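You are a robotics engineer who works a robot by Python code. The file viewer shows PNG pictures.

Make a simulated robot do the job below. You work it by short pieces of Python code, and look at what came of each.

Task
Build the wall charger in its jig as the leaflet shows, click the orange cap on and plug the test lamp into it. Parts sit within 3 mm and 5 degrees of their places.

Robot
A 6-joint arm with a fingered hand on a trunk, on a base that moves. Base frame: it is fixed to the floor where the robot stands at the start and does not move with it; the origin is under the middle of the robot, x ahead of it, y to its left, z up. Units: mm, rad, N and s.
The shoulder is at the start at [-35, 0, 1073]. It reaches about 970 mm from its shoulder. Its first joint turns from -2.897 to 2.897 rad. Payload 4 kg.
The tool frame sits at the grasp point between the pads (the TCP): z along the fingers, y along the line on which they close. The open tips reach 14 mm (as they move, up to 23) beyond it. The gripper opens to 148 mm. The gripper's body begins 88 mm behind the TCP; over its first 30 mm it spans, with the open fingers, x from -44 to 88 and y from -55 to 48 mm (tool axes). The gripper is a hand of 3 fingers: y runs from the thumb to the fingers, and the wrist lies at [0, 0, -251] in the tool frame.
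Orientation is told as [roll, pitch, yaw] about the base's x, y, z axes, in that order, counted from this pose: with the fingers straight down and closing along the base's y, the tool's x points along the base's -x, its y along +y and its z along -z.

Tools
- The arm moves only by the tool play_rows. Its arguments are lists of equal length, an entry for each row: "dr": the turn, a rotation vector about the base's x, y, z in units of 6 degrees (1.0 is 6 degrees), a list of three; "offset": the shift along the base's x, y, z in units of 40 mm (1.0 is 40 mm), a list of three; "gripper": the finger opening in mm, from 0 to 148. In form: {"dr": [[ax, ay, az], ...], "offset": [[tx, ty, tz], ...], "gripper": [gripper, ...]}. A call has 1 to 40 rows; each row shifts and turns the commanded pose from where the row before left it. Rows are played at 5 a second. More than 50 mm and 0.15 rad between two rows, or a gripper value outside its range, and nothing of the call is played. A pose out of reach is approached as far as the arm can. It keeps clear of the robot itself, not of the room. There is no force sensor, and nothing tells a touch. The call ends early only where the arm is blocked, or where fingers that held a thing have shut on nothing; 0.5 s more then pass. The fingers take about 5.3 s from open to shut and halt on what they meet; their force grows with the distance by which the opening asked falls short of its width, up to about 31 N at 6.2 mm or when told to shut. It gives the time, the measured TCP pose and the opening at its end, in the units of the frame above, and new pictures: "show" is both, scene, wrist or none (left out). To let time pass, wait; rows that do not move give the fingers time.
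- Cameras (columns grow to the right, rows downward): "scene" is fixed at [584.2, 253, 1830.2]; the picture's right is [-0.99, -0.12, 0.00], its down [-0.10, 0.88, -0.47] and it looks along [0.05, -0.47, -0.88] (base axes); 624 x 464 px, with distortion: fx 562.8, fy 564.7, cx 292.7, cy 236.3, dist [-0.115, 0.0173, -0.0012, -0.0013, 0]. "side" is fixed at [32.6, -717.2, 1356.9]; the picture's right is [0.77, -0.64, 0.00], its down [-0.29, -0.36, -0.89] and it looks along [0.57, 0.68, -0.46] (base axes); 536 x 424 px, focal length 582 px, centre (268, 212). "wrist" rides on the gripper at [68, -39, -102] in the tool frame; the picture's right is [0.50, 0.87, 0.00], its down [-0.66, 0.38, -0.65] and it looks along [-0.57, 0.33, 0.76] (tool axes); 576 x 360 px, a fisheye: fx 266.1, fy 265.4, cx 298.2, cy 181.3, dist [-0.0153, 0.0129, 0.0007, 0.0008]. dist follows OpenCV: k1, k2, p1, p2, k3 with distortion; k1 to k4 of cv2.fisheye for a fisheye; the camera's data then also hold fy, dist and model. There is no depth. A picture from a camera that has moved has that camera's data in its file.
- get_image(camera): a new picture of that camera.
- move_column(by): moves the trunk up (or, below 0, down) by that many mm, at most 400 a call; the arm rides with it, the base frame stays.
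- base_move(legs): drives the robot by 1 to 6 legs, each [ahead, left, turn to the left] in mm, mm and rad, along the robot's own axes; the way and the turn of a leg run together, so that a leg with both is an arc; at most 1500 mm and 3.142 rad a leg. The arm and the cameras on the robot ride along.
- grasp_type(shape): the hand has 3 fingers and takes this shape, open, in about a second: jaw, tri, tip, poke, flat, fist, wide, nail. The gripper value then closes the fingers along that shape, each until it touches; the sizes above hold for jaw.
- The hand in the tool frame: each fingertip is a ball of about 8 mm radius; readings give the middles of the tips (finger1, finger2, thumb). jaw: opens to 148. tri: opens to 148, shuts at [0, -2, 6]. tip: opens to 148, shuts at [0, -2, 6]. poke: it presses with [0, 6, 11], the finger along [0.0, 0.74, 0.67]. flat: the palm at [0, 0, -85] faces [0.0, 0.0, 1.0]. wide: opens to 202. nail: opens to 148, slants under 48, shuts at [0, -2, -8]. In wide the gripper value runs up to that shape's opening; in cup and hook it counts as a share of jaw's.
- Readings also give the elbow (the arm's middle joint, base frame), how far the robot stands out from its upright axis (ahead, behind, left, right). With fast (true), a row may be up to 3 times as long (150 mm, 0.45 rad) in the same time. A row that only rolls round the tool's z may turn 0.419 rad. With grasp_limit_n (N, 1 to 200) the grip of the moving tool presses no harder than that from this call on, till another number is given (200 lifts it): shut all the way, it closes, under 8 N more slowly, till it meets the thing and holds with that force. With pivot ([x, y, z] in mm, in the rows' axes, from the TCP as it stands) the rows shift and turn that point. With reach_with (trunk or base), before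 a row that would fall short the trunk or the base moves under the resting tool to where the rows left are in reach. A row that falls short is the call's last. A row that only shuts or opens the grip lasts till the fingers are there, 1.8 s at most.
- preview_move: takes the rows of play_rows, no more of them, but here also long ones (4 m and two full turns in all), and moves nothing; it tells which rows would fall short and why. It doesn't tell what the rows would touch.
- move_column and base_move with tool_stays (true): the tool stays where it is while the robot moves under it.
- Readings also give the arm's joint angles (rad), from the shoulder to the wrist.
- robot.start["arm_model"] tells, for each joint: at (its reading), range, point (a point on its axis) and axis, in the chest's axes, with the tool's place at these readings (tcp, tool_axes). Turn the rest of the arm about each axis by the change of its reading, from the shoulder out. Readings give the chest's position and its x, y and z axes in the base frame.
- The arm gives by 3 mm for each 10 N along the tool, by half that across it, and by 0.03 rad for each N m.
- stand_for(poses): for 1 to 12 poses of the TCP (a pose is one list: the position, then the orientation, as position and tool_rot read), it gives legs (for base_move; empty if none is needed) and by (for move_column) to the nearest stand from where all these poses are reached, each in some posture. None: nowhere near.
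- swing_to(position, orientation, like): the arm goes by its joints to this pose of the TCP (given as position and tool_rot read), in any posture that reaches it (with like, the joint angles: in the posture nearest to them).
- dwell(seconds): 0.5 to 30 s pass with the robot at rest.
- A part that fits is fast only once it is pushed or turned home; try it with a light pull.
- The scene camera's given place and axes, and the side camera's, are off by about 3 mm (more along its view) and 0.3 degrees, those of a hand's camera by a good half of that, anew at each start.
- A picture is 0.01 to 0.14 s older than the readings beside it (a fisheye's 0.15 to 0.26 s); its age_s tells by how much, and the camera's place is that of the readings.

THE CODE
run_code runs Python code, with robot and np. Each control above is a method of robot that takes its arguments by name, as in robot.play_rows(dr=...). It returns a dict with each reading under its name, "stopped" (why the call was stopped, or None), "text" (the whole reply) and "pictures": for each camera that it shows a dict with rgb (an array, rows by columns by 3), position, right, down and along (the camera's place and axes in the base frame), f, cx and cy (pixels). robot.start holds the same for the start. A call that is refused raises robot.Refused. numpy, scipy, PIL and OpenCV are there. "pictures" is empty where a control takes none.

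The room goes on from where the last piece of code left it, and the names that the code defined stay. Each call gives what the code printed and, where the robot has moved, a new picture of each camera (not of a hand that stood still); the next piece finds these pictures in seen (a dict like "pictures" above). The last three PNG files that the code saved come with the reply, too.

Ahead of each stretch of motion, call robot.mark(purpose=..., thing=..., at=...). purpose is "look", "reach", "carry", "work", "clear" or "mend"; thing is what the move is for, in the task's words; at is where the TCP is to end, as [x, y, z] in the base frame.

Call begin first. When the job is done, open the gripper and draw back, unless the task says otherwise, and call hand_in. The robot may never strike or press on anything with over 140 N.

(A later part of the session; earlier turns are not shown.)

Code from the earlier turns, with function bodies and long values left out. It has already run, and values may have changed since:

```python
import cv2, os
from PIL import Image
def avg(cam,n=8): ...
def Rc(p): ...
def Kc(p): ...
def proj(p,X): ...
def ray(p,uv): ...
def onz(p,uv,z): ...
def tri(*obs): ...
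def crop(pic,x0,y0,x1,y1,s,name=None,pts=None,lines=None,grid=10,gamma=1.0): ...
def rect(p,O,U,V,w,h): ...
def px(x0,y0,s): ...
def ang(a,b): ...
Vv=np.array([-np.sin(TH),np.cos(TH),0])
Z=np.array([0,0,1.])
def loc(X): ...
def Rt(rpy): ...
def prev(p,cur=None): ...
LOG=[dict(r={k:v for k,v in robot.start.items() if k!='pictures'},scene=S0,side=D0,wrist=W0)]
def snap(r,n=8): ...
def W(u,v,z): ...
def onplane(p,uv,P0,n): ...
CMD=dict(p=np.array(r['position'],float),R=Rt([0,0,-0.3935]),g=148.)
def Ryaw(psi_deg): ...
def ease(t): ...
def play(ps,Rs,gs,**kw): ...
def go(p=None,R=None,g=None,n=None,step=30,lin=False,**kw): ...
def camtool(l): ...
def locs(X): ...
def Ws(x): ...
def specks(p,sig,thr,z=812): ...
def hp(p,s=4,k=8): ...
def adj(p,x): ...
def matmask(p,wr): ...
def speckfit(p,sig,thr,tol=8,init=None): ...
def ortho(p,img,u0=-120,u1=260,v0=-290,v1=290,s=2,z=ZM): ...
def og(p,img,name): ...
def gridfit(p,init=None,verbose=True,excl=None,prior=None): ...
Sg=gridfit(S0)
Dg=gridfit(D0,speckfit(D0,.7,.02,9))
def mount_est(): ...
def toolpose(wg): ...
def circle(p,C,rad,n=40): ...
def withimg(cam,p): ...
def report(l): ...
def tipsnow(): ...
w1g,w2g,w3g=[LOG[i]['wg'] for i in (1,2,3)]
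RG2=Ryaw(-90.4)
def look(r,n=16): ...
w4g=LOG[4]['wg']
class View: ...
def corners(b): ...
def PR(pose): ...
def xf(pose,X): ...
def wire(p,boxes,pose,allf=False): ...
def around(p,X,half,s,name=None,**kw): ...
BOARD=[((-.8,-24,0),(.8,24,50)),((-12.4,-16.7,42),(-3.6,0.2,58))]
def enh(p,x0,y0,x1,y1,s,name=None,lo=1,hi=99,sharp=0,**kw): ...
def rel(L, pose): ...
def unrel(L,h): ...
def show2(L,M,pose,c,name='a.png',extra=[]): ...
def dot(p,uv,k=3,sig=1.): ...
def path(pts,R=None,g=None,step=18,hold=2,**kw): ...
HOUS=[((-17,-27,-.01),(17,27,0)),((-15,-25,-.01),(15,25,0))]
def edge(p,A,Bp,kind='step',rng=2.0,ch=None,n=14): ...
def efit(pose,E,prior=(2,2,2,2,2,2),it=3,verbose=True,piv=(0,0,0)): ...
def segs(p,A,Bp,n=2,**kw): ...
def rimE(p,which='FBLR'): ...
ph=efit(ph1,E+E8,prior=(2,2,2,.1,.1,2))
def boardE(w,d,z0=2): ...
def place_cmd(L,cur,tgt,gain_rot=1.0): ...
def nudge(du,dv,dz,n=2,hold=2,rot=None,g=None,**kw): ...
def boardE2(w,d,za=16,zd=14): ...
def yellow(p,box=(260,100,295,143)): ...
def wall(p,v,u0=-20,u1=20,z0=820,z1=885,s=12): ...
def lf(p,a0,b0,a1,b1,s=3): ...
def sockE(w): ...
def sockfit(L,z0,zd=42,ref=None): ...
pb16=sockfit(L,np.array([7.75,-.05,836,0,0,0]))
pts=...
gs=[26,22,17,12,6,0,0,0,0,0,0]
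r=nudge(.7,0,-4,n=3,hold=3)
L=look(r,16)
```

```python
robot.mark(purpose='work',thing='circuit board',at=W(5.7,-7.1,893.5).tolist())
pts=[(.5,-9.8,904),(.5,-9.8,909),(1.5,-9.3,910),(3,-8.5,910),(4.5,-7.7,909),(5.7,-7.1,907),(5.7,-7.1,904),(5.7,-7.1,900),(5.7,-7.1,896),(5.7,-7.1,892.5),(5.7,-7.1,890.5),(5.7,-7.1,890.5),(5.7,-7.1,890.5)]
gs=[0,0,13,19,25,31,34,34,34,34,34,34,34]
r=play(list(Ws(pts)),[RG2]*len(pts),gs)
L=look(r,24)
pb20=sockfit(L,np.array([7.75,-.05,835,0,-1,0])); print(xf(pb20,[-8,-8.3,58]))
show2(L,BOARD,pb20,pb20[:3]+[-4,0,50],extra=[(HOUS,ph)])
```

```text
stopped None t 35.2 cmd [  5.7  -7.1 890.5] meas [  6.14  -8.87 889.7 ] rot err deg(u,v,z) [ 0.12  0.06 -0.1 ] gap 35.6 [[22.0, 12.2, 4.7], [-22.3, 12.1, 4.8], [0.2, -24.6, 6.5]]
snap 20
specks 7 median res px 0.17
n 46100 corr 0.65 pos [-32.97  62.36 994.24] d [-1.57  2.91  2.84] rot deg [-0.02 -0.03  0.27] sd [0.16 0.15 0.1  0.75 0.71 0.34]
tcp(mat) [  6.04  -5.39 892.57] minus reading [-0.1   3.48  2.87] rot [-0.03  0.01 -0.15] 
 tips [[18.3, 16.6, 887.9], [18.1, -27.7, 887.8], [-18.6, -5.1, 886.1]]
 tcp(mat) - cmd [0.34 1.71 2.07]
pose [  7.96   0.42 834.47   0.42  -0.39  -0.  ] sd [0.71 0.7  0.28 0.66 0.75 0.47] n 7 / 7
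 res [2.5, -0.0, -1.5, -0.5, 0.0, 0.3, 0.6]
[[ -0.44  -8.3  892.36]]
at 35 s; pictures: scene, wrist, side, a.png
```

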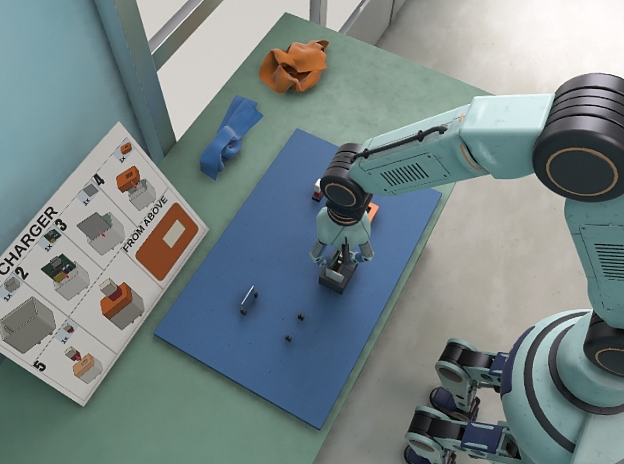

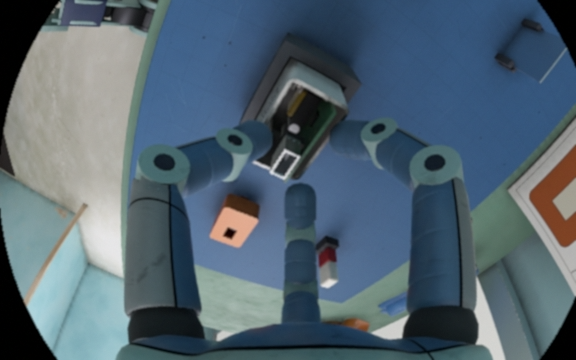

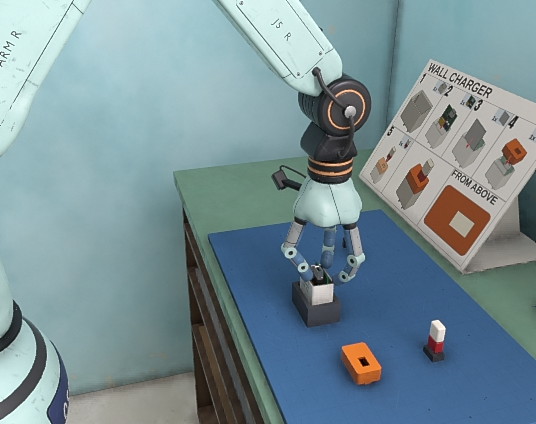

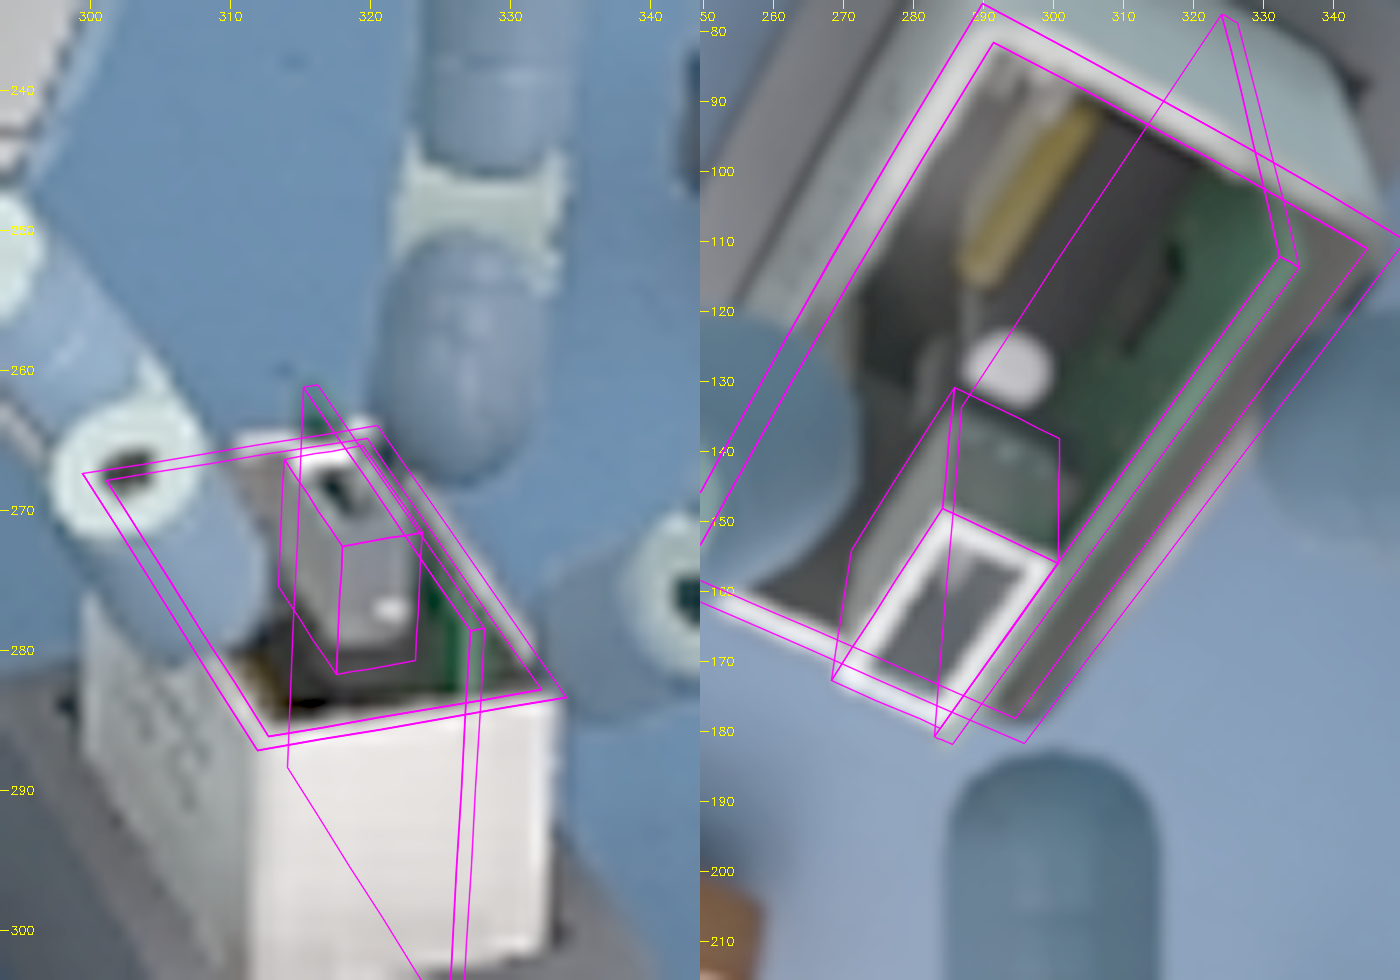

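```python
gs=[30,26,22,18,14,14]
r=play([CMD['p']]*len(gs),[RG2]*len(gs),gs,grasp_limit_n=8)
La=look(r,16)
r=nudge(0,0,2.5,n=2,hold=2)
L=look(r,16)
ims=[around(l[k],[2,-2,885],h,s,gamma=.55,lines=wire(l[k],BOARD,pb20)+wire(l[k],HOUS,ph)) for k,h,s in (('dg',25,14),('wg',50,7)) for l in (La,L)]
Image.fromarray(np.vstack([np.hstack(ims[:2]),np.hstack(ims[2:])])).save('a.png')
```

```text
stopped None t 37.0 cmd [  5.7  -7.1 890.5] meas [  5.94  -9.17 889.2 ] rot err deg(u,v,z) [-0.11  0.12 -0.04] gap 29.3 [[12.3, 7.3, 2.1], [-18.7, 11.2, 5.0], [-0.2, -18.5, 3.5]]
snap 21
specks 8 median res px 0.22
n 46094 corr 0.66 pos [-32.71  61.39 993.79] d [-1.23  3.06  2.79] rot deg [-0.17 -0.06  0.23] sd [0.16 0.15 0.1  0.77 0.7  0.33]
tcp(mat) [  6.26  -6.74 892.36] minus reading [0.32 2.43 3.16] rot [-0.22  0.   -0.2 ] 
 tips [[13.6, 5.5, 890.2], [17.4, -25.5, 887.4], [-12.2, -6.9, 888.9]]
 tcp(mat) - cmd [0.56 0.36 1.86]
stopped None t 37.9 cmd [  5.7  -7.1 893. ] meas [  6.01  -9.36 891.8 ] rot err deg(u,v,z) [-0.11  0.12 -0.04] gap 29.4 [[12.3, 7.3, 2.1], [-18.7, 11.2, 5.0], [-0.2, -18.5, 3.5]]
snap 22
specks 7 median res px 0.17
n 45760 corr 0.66 pos [-32.85  61.64 994.82] d [-0.35  3.19  2.32] rot deg [-0.2   0.04  0.14] sd [0.16 0.15 0.1  0.78 0.7  0.33]
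tcp(mat) [  6.17  -6.51 893.42] minus reading [0.16 2.85 1.62] rot [-0.24 -0.02 -0.18] 
 tips [[13.5, 5.8, 891.3], [17.3, -25.3, 888.5], [-12.3, -6.7, 889.9]]
 tcp(mat) - cmd [0.47 0.59 0.42]
at 38 s; pictures: scene, wrist, side, a.png
```

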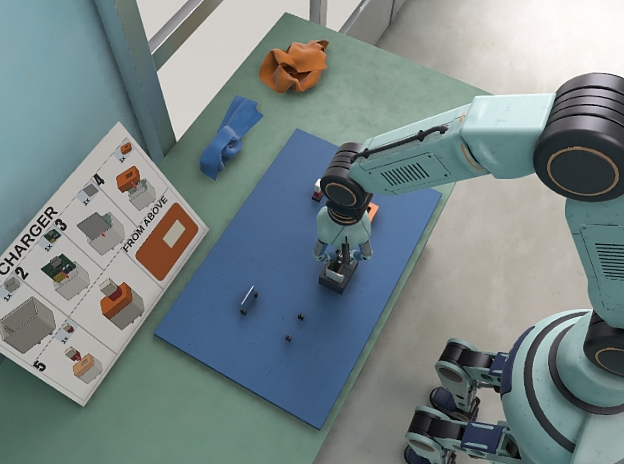

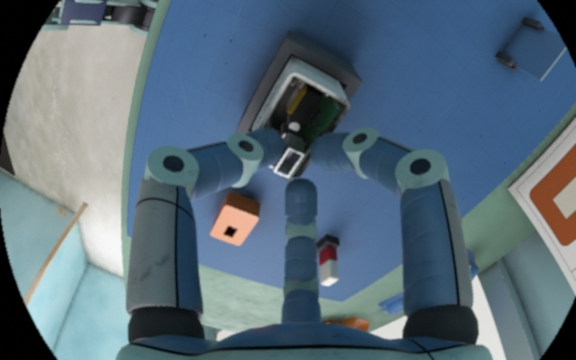

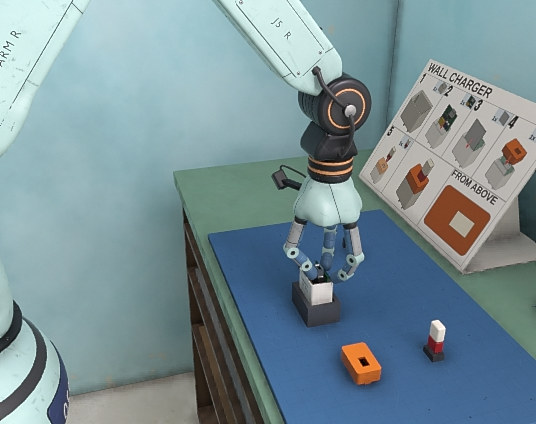

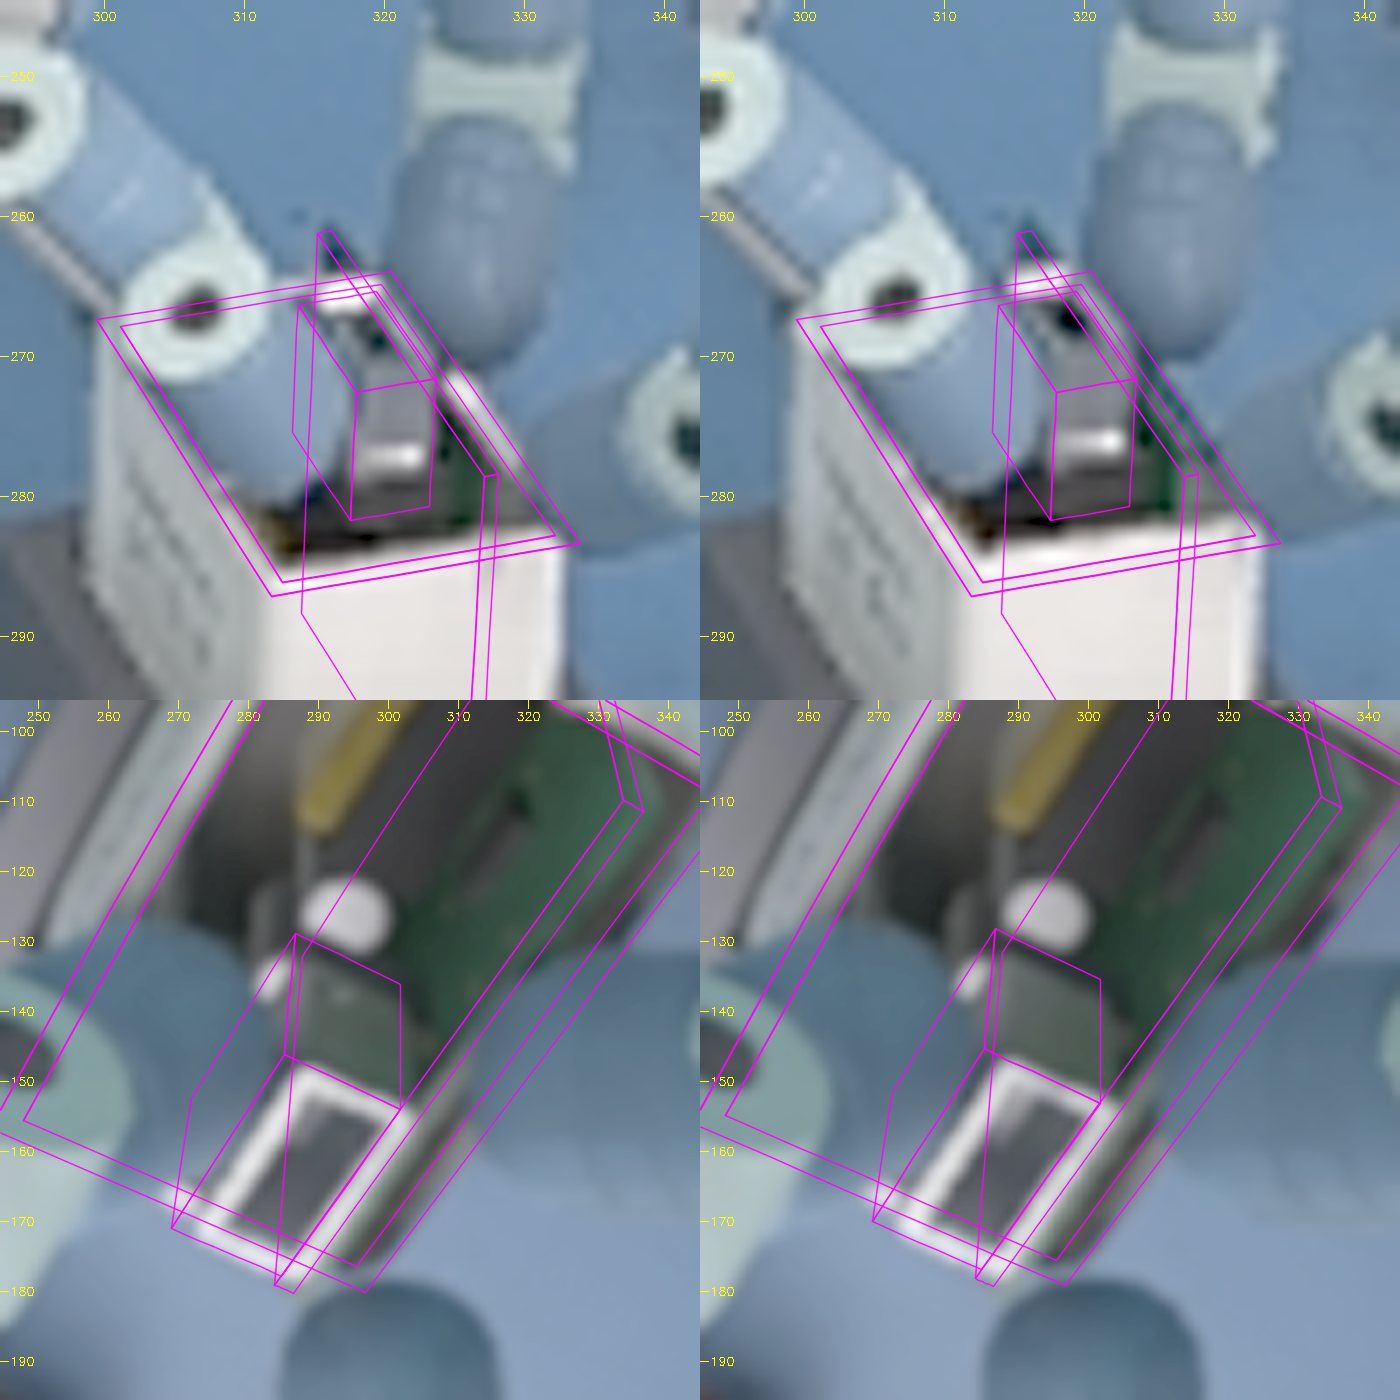

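```python
PLATE=[((-.75,-21,0),(.75,21,50))]; pp=np.array([119.9,140.7,812,0,0,0.])
vs=[(LOG[16]['wg'],48,7),(Dg,24,14),(w2g,42,8),(w4g,42,8)]
ims=[around(p,[120,141,838],h,s,gamma=.7,lines=wire(p,PLATE,pp)) for p,h,s in vs]
Image.fromarray(np.vstack([np.hstack(ims[:2]),np.hstack(ims[2:])])).save('a.png')
def top(p,z,u0=-20,u1=20,v0=-30,v1=30,s=14,lo=1,hi=92):
    uu,vv=np.meshgrid(np.arange(u0,u1,1/s),np.arange(v1,v0,-1/s))
    q=proj(p,Ws(np.c_[uu.ravel(),vv.ravel(),np.full(uu.size,z)])).reshape(*uu.shape,2).astype(np.float32)
    o=cv2.remap(p['f32'],q[...,0],q[...,1],cv2.INTER_CUBIC); a,b=np.percentile(o,[lo,hi]); o=np.clip((o-a)/(b-a)*255,0,255).astype(np.uint8)
    for v in range(-(-v0//5)*5,v1,5): y=int((v1-v)*s); cv2.line(o,(0,y),(10,y),(255,0,0)); cv2.putText(o,str(v),(12,y+4),0,.4,(255,0,0))
    for u in range(-(-u0//5)*5,u1,5):
        x=int((u-u0)*s); cv2.putText(o,str(u),(x-8,22),0,.4,(255,0,0))
        for v in range(-(-v0//5)*5,v1,5): cv2.circle(o,(x,int((v1-v)*s)),1,(255,0,0),-1)
    return o
Image.fromarray(np.hstack([top(p,868,-20,0) for p in (Sg,LOG[8]['wg'],LOG[9]['wg'],LOG[10]['wg'],LOG[17]['wg'])])).save('b.png')
```

```text
at 38 s; pictures: a.png, b.png
```

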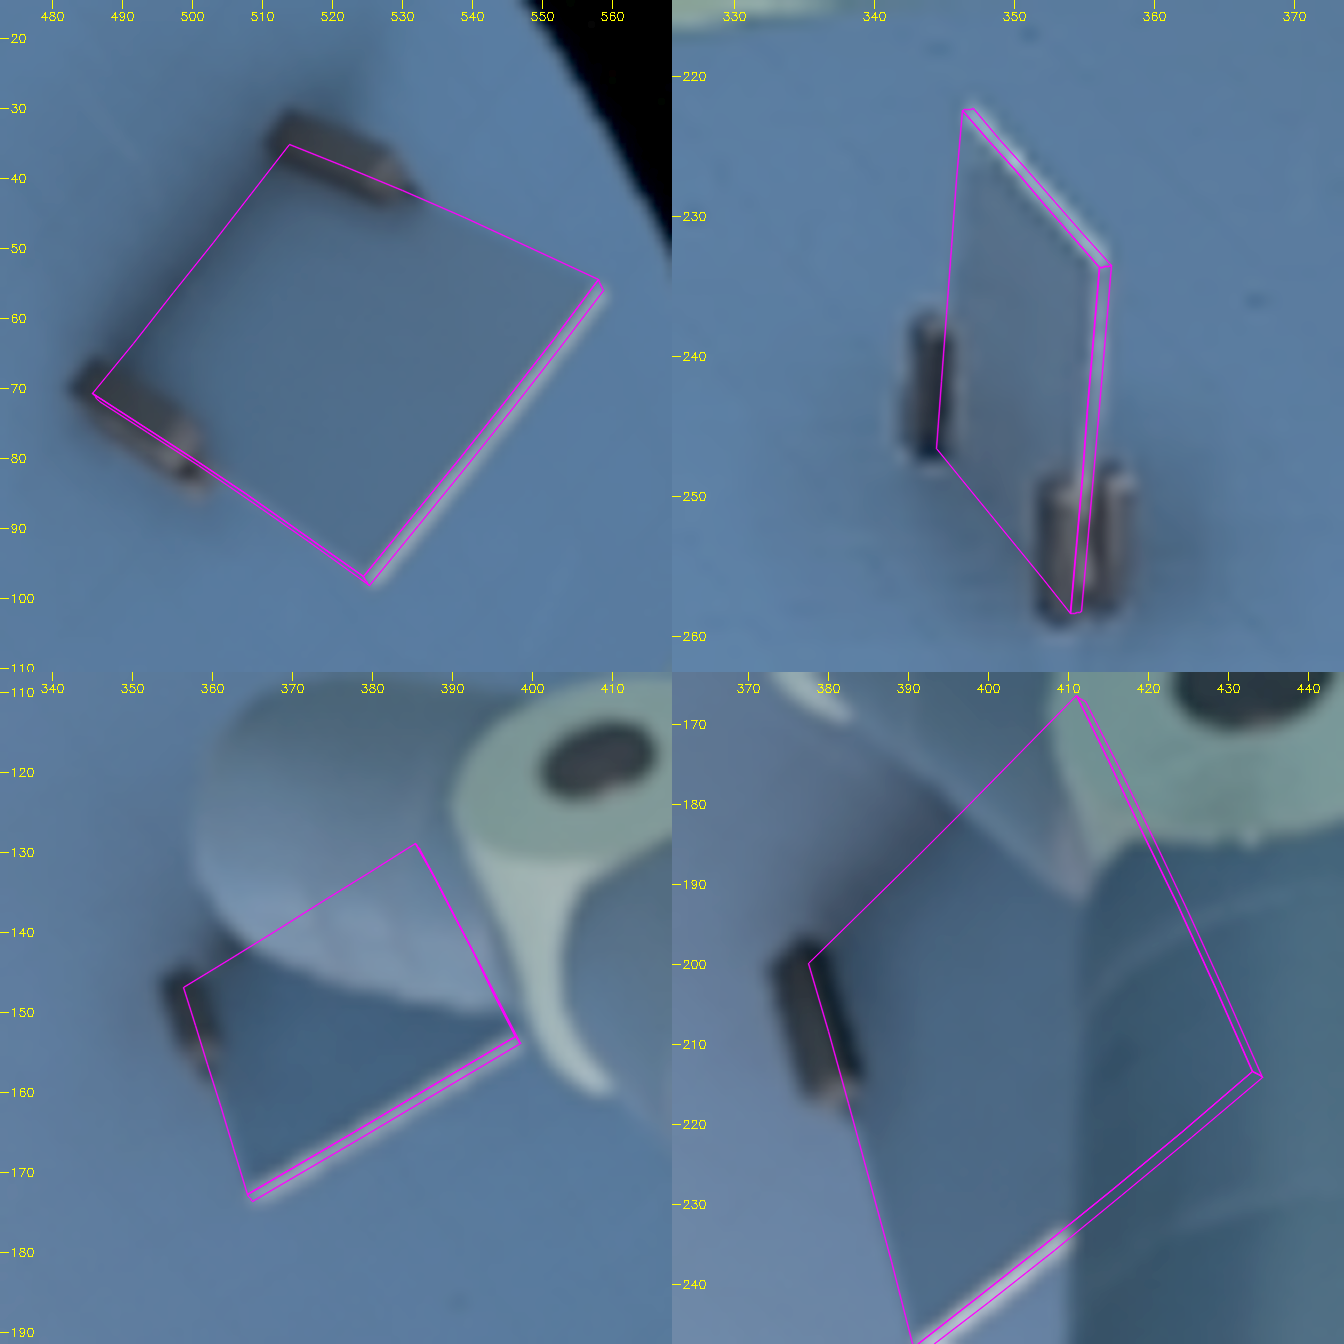

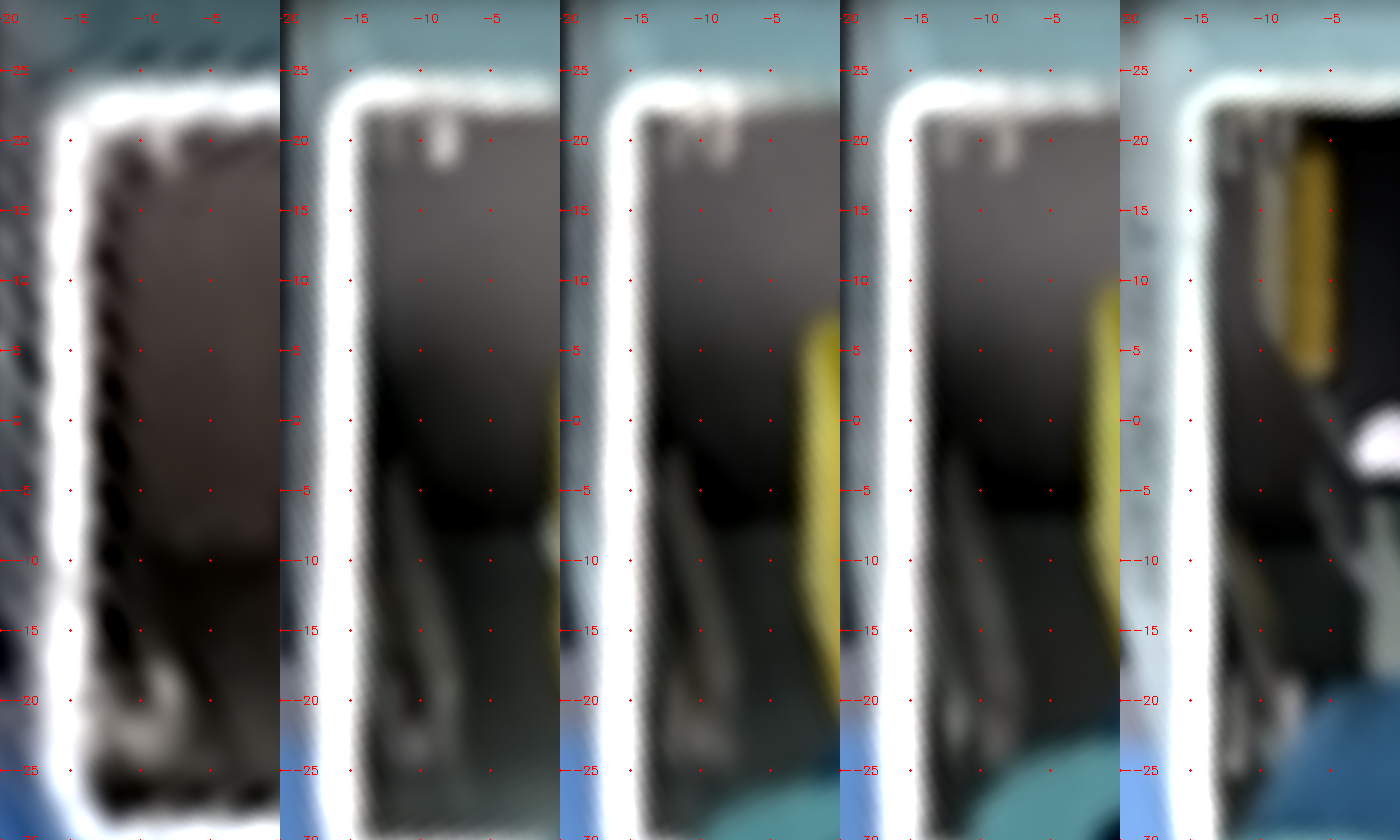

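```python
robot.mark(purpose='clear',thing='circuit board',at=W(5.7,-7.1,908).tolist())
zs=[891.5,890,890,890,890.5,891.5,894,899];gs=[14,14,26,32,36,36,36,36]
r=play([W(5.7,-7.1,z) for z in zs],[RG2]*len(zs),gs)
robot.mark(purpose='reach',thing='grey plate',at=W(121.5,137.2,860).tolist())
r=path([(6,-7,912),(40,35,925),(100,110,915),(121.5,137.2,886),(121.5,137.2,860)],step=18,g=36)
L=look(r,16)
def plateE(p,zlo=20,sides='TLR'):
    E=[]
    if 'T' in sides: E+=segs(p,(0,-19,50.5),(0,19,50.5),2,kind='ridge')
    if 'L' in sides: E+=segs(p,(0,21,zlo),(0,21,48),2,kind='ridge')
    if 'R' in sides: E+=segs(p,(0,-21,zlo),(0,-21,48),2,kind='ridge')
    return E
PLATE=[((-.6,-21,0),(.6,21,50.5))]
pp=efit(pp,plateE(Sg,20,'T')+plateE(Dg,20,'TR')+plateE(LOG[16]['wg'],20,'T')+segs(LOG[16]['wg'],(0,21,22),(0,21,48),1)+segs(LOG[16]['wg'],(-.6,-21,22),(-.6,-21,48),1)+plateE(L['wg'],20,'T'),prior=(1,1,.3,.3,2,1))
show2(L,PLATE,pp,pp[:3]+[0,0,35])
_=efit(ph,rimE(L['dg'],'F')+segs(L['dg'],(-11,26,0),(0,26,0),1,kind='ridge')+segs(L['dg'],(16,-21,0),(16,5,0),1,kind='ridge'),prior=(1,1,1,1,1,1))
Image.fromarray(np.hstack([crop(p,290,255,345,310,12,lines=wire(p,HOUS,ph)) for p in (Dg,L['dg'])])).save('b.png')
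```

```text
stopped None t 40.1 cmd [  5.7  -7.1 899. ] meas [  5.98  -8.5  897.6 ] rot err deg(u,v,z) [ 0.    0.17 -0.04] gap 35.9 [[23.7, 14.1, 5.4], [-22.0, 13.4, 6.9], [-0.6, -26.3, 5.7]]
stopped None t 43.4 cmd [121.5 137.2 860. ] meas [121.57 136.66 857.5 ] rot err deg(u,v,z) [ 0.    0.17 -0.04] gap 35.9 [[22.6, 14.0, 6.0], [-22.0, 13.4, 6.9], [-0.6, -26.3, 5.7]]
snap 23
specks 10 median res px 0.16
n 66651 corr 0.68 pos [ 82.64 208.27 962.3 ] d [-1.67  3.93  2.8 ] rot deg [-0.04 -0.12  0.18] sd [0.09 0.09 0.06 0.57 0.45 0.26]
tcp(mat) [121.49 140.45 860.62] minus reading [-0.08  3.79  3.12] rot [-0.06  0.08 -0.17] 
 tips [[135.6, 163.0, 854.6], [134.8, 118.4, 853.7], [95.2, 139.9, 855.0]]
 tcp(mat) - cmd [-0.01  3.25  0.62]
pose [120.26 141.17 811.98  -0.05  -0.2   -0.16] sd [0.67 0.32 0.2  0.29 0.79 0.38] n 12 / 12
 res [0.0, 0.5, 0.5, 1.1, 0.0, -0.5, -0.4, -0.1, -0.8, 1.3, -0.0, -0.1]
pose [ -0.87   0.24 876.38   0.02  -0.25  -0.06] sd [0.41 0.88 0.64 0.9  0.8  0.79] n 4 / 4
 res [0.1, 0.3, 0.1, -0.2]
at 43 s; pictures: scene, wrist, side, a.png, b.png
```

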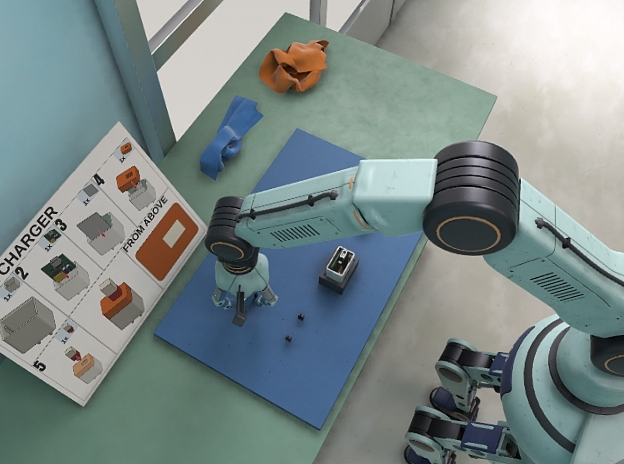

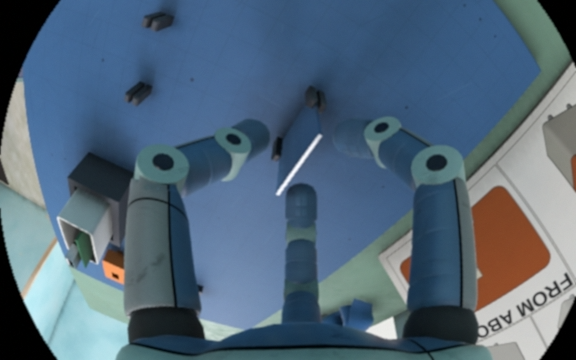

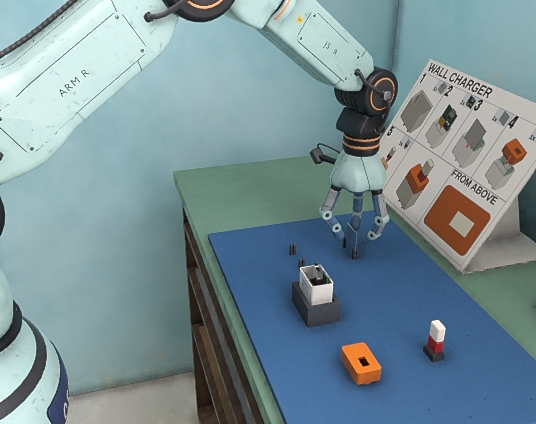

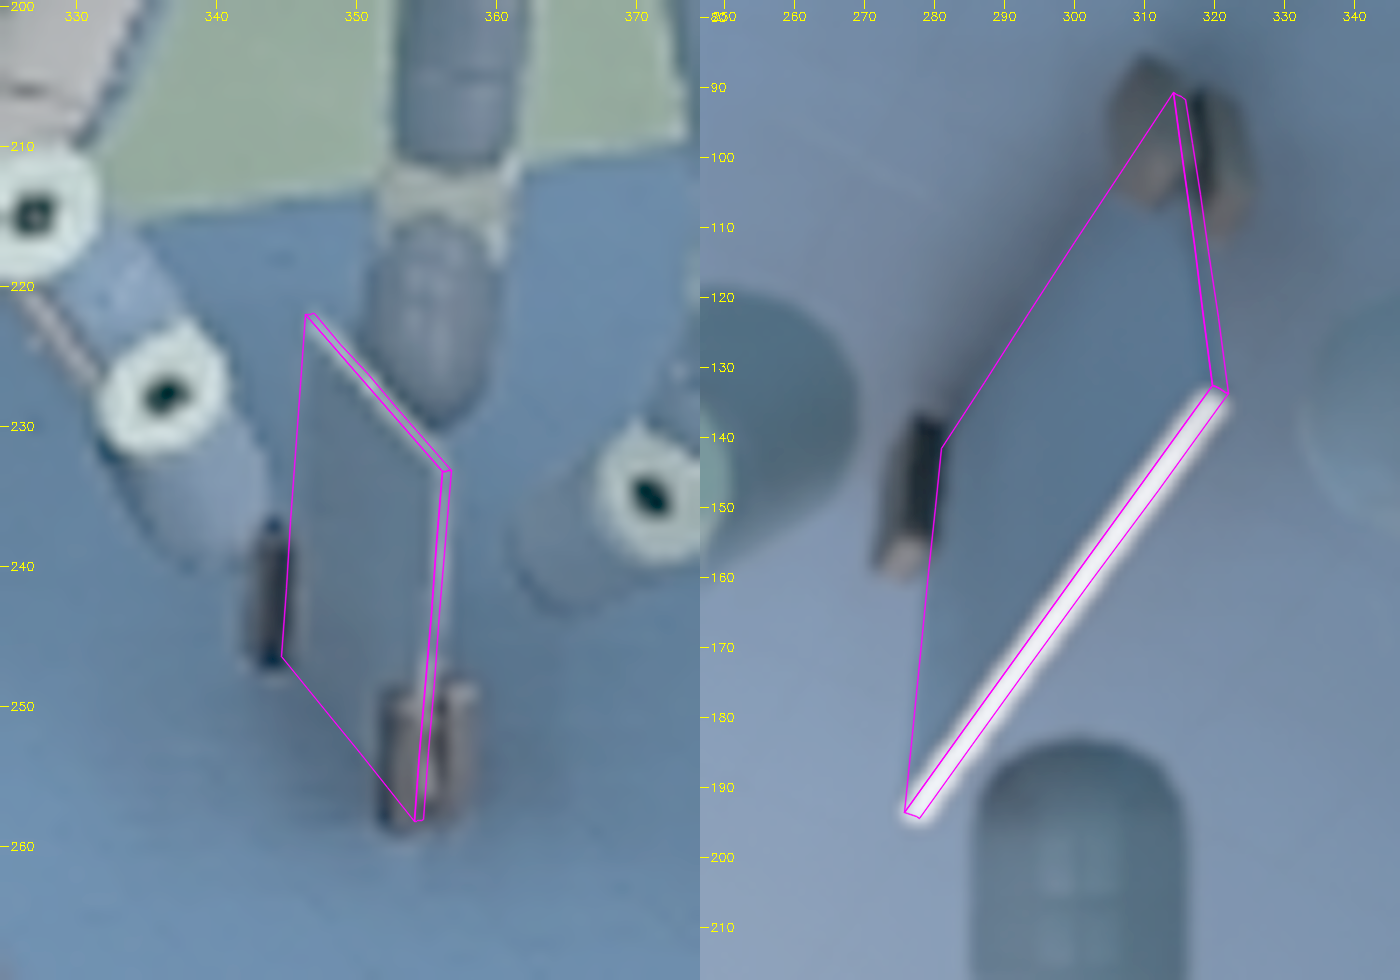

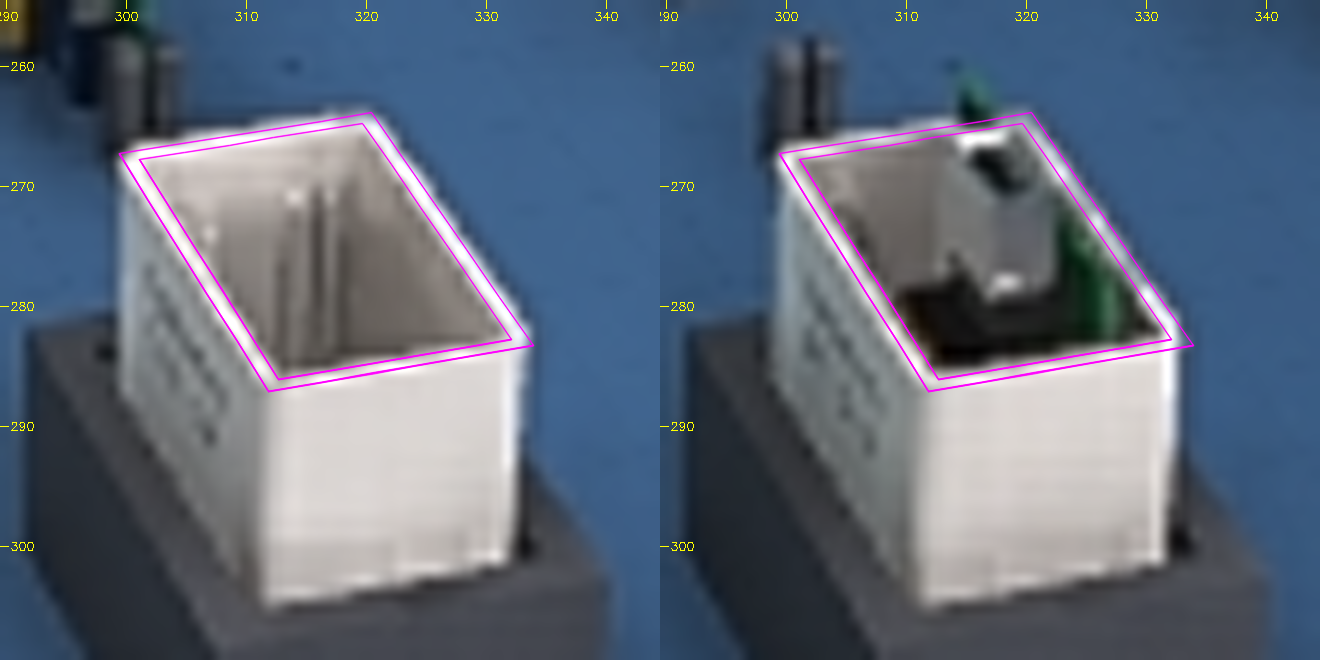

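```python
p0=CMD['p'].copy();p1=p0+.5*Vv+1.0*Z
gs=[30,26,22,18,14,14,10,6,0,0,0]
r=play([p0+(p1-p0)*min(1,(i+1)/3) for i in range(len(gs))],[RG2]*len(gs),gs,grasp_limit_n=18)
L=look(r,16); HP=rel(L,pp)
show2(L,PLATE,pp,pp[:3]+[0,0,35])
robot.mark(purpose='carry',thing='grey plate',at=W(-9.5,-1.5,888).tolist())
r=nudge(0,0,8,n=3,hold=1)
L=look(r,16); ppn=unrel(L,HP); print(ppn)
show2(L,PLATE,ppn,ppn[:3]+[0,0,35],'b.png')
```

```text
stopped None t 46.6 cmd [121.5 137.7 861. ] meas [120.73 138.69 860.9 ] rot err deg(u,v,z) [ 0.    0.17 -0.04] gap 12.6 [[5.5, 2.9, 2.3], [-5.0, 2.6, 2.5], [-0.3, -9.8, 3.2]]
snap 24
specks 10 median res px 0.22
n 65254 corr 0.71 pos [ 82.35 209.06 963.99] d [-2.35  5.43  1.79] rot deg [-0.08 -0.04  0.28] sd [0.09 0.09 0.05 0.59 0.43 0.25]
tcp(mat) [121.23 141.29 862.28] minus reading [0.5  2.6  1.38] rot [-0.03  0.07 -0.17] 
 tips [[124.1, 146.8, 860.0], [123.8, 136.3, 859.8], [111.4, 141.0, 859.1]]
 tcp(mat) - cmd [-0.27  3.59  1.28]
stopped None t 47.6 cmd [121.5 137.7 869. ] meas [120.89 136.49 868.6 ] rot err deg(u,v,z) [ 0.    0.17 -0.04] gap 12.5 [[5.5, 2.9, 2.3], [-5.0, 2.6, 2.5], [-0.3, -9.8, 3.2]]
snap 25
specks 9 median res px 0.21
n 62942 corr 0.70 pos [ 82.78 207.98 970.49] d [-1.83  3.08  0.79] rot deg [-0.11 -0.06  0.29] sd [0.1  0.1  0.06 0.62 0.46 0.26]
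tcp(mat) [121.65 140.21 868.78] minus reading [0.76 3.73 0.18] rot [-0.04  0.09 -0.15] 
 tips [[124.6, 145.7, 866.5], [124.2, 135.2, 866.3], [111.8, 139.9, 865.6]]
 tcp(mat) - cmd [ 0.15  2.51 -0.22]
[120.66 140.09 818.48  -0.05  -0.18  -0.14]
at 48 s; pictures: scene, wrist, side, a.png, b.png
```

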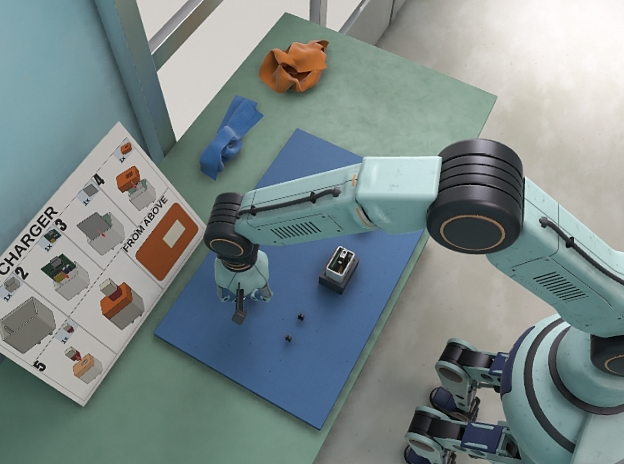

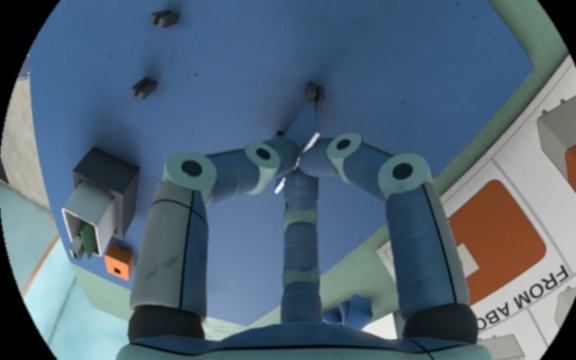

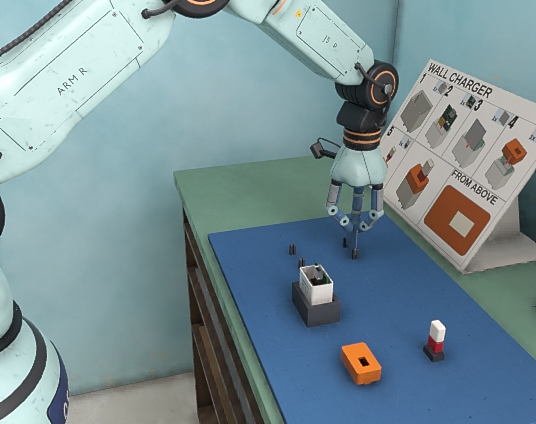

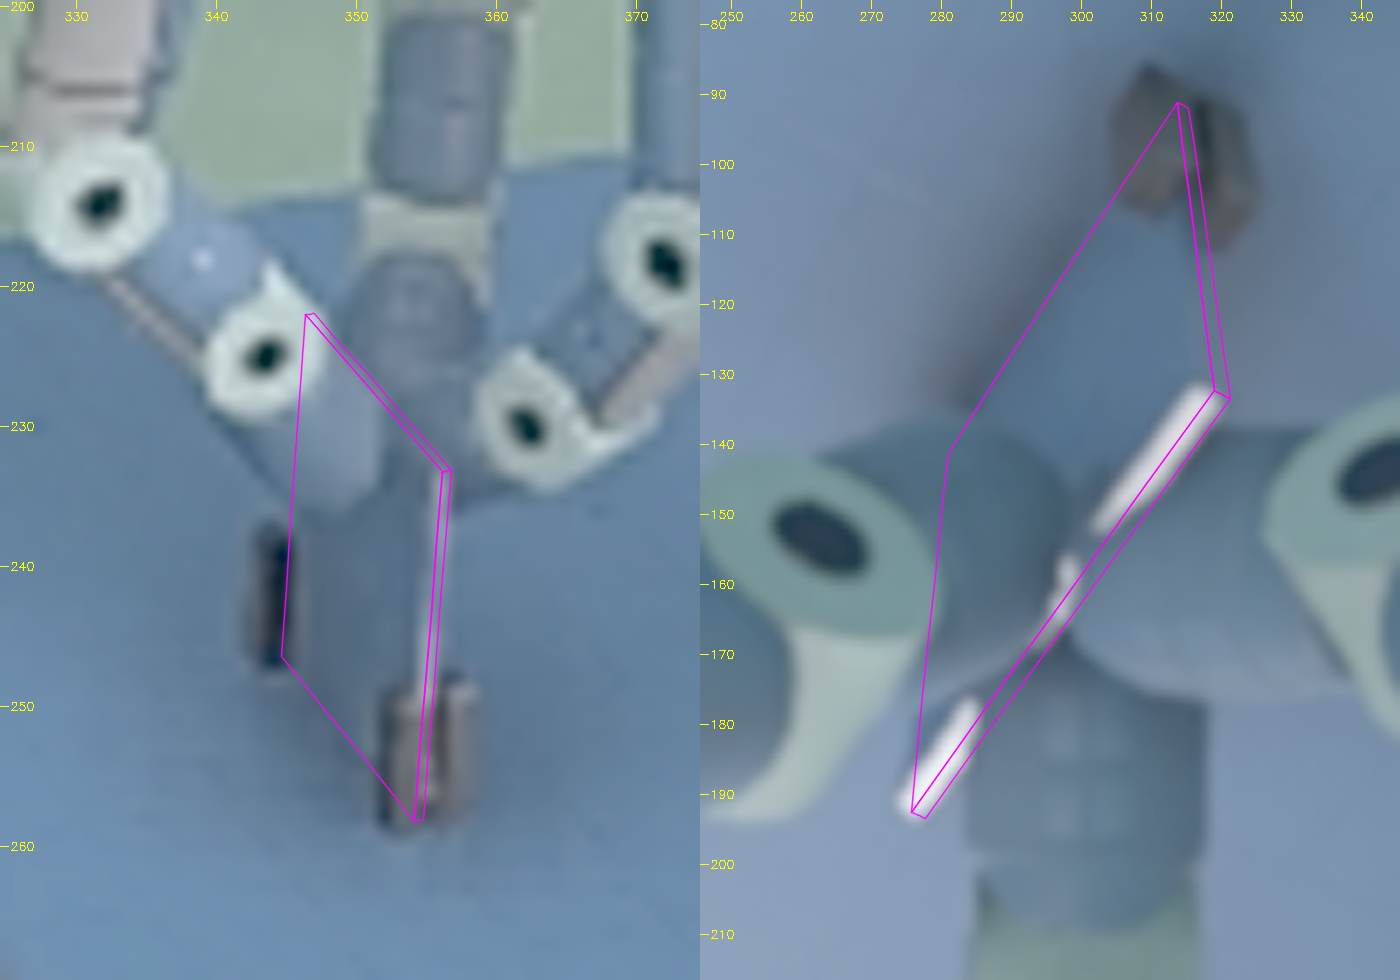

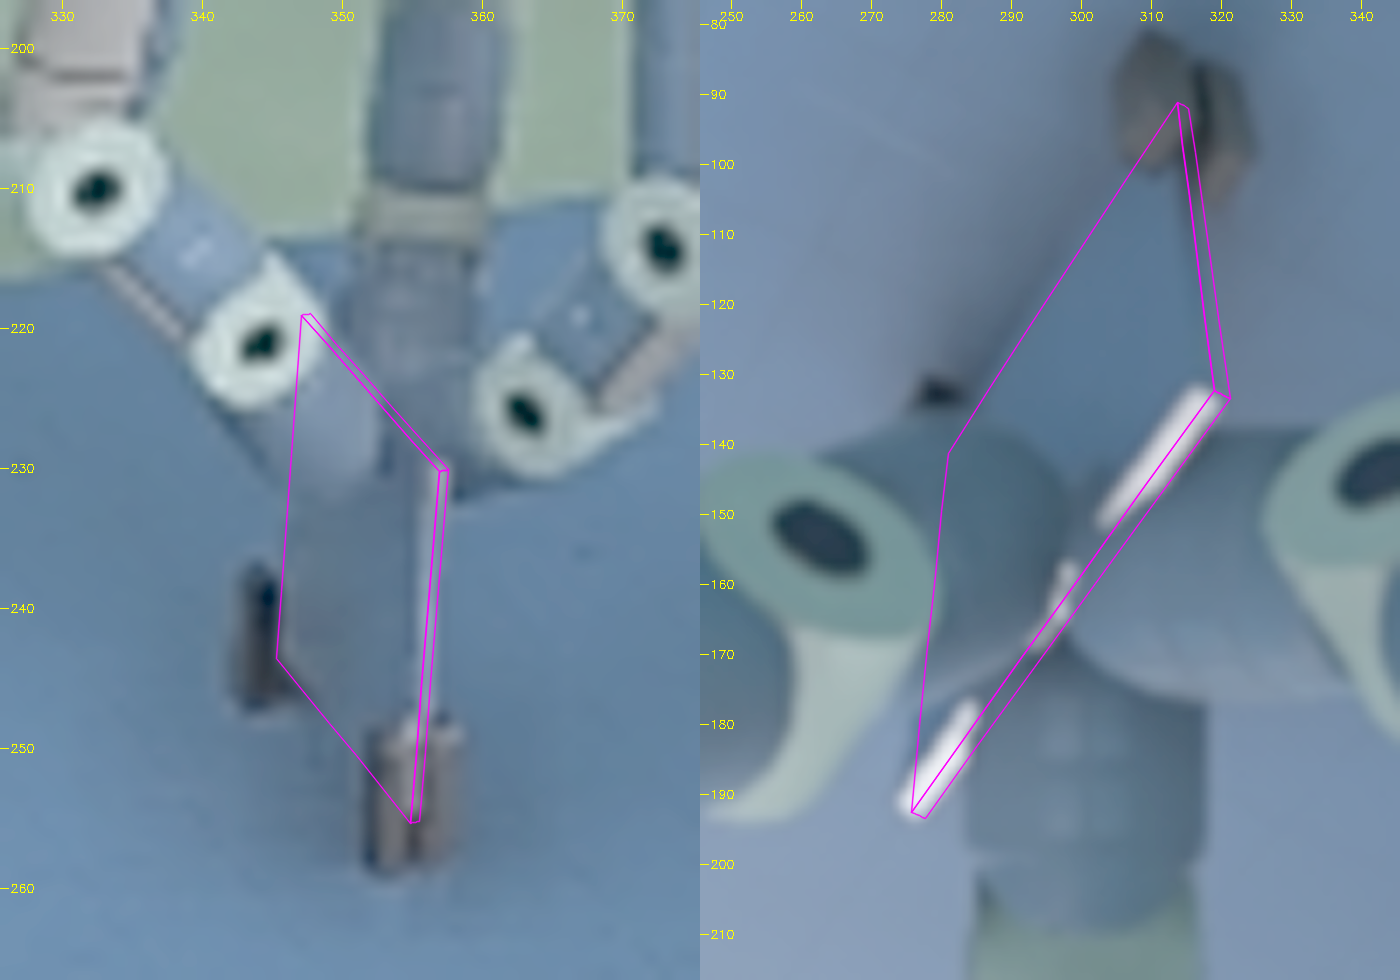

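```python
r=path([(121.5,137.7,890),(85,110,935),(15,40,951),(-9.1,-1.4,944),(-9.1,-1.4,929)],step=15)
L=look(r,32); ppn=unrel(L,HP); print(ppn)
ph2=efit(ph,rimE(L['wg'],'F')+segs(L['wg'],(-8,26,0),(11,26,0),2,kind='ridge')+segs(L['wg'],(16,10,0),(16,22,0),1,kind='ridge'),prior=(2,2,.1,.1,.1,1))
show2(L,PLATE,ppn,ppn[:3]+[0,0,18],extra=[(HOUS,ph2)])
enh(L['wg'],255,50,355,160,9,'b.png',sharp=1,gamma=.8)
```

```text
stopped None t 51.5 cmd [ -9.1  -1.4 929. ] meas [ -7.88  -0.95 926.3 ] rot err deg(u,v,z) [ 0.    0.17 -0.04] gap 12.5 [[5.5, 2.9, 2.3], [-5.0, 2.6, 2.5], [-0.3, -9.8, 3.2]]
snap 26
specks 11 median res px 0.23
n 41315 corr 0.62 pos [ -46.48   68.53 1031.33] d [-0.97  3.04  2.43] rot deg [-0.07  0.03  0.21] sd [0.25 0.24 0.17 1.05 0.94 0.42]
tcp(mat) [ -7.84   0.62 929.62] minus reading [0.04 1.58 3.32] rot [-0.1   0.2  -0.18] 
 tips [[-4.9, 6.1, 927.3], [-5.3, -4.4, 927.1], [-17.7, 0.3, 926.5]]
 tcp(mat) - cmd [1.26 2.02 0.62]
[ -8.92   0.44 879.33  -0.12  -0.07  -0.18]
pose [ -0.69   0.5  876.21  -0.07  -0.04  -0.44] sd [0.11 0.12 0.1  0.1  0.1  0.44] n 5 / 5
 res [0.0, 0.4, 0.0, 0.0, -0.4]
at 52 s; pictures: scene, wrist, side, a.png, b.png
```

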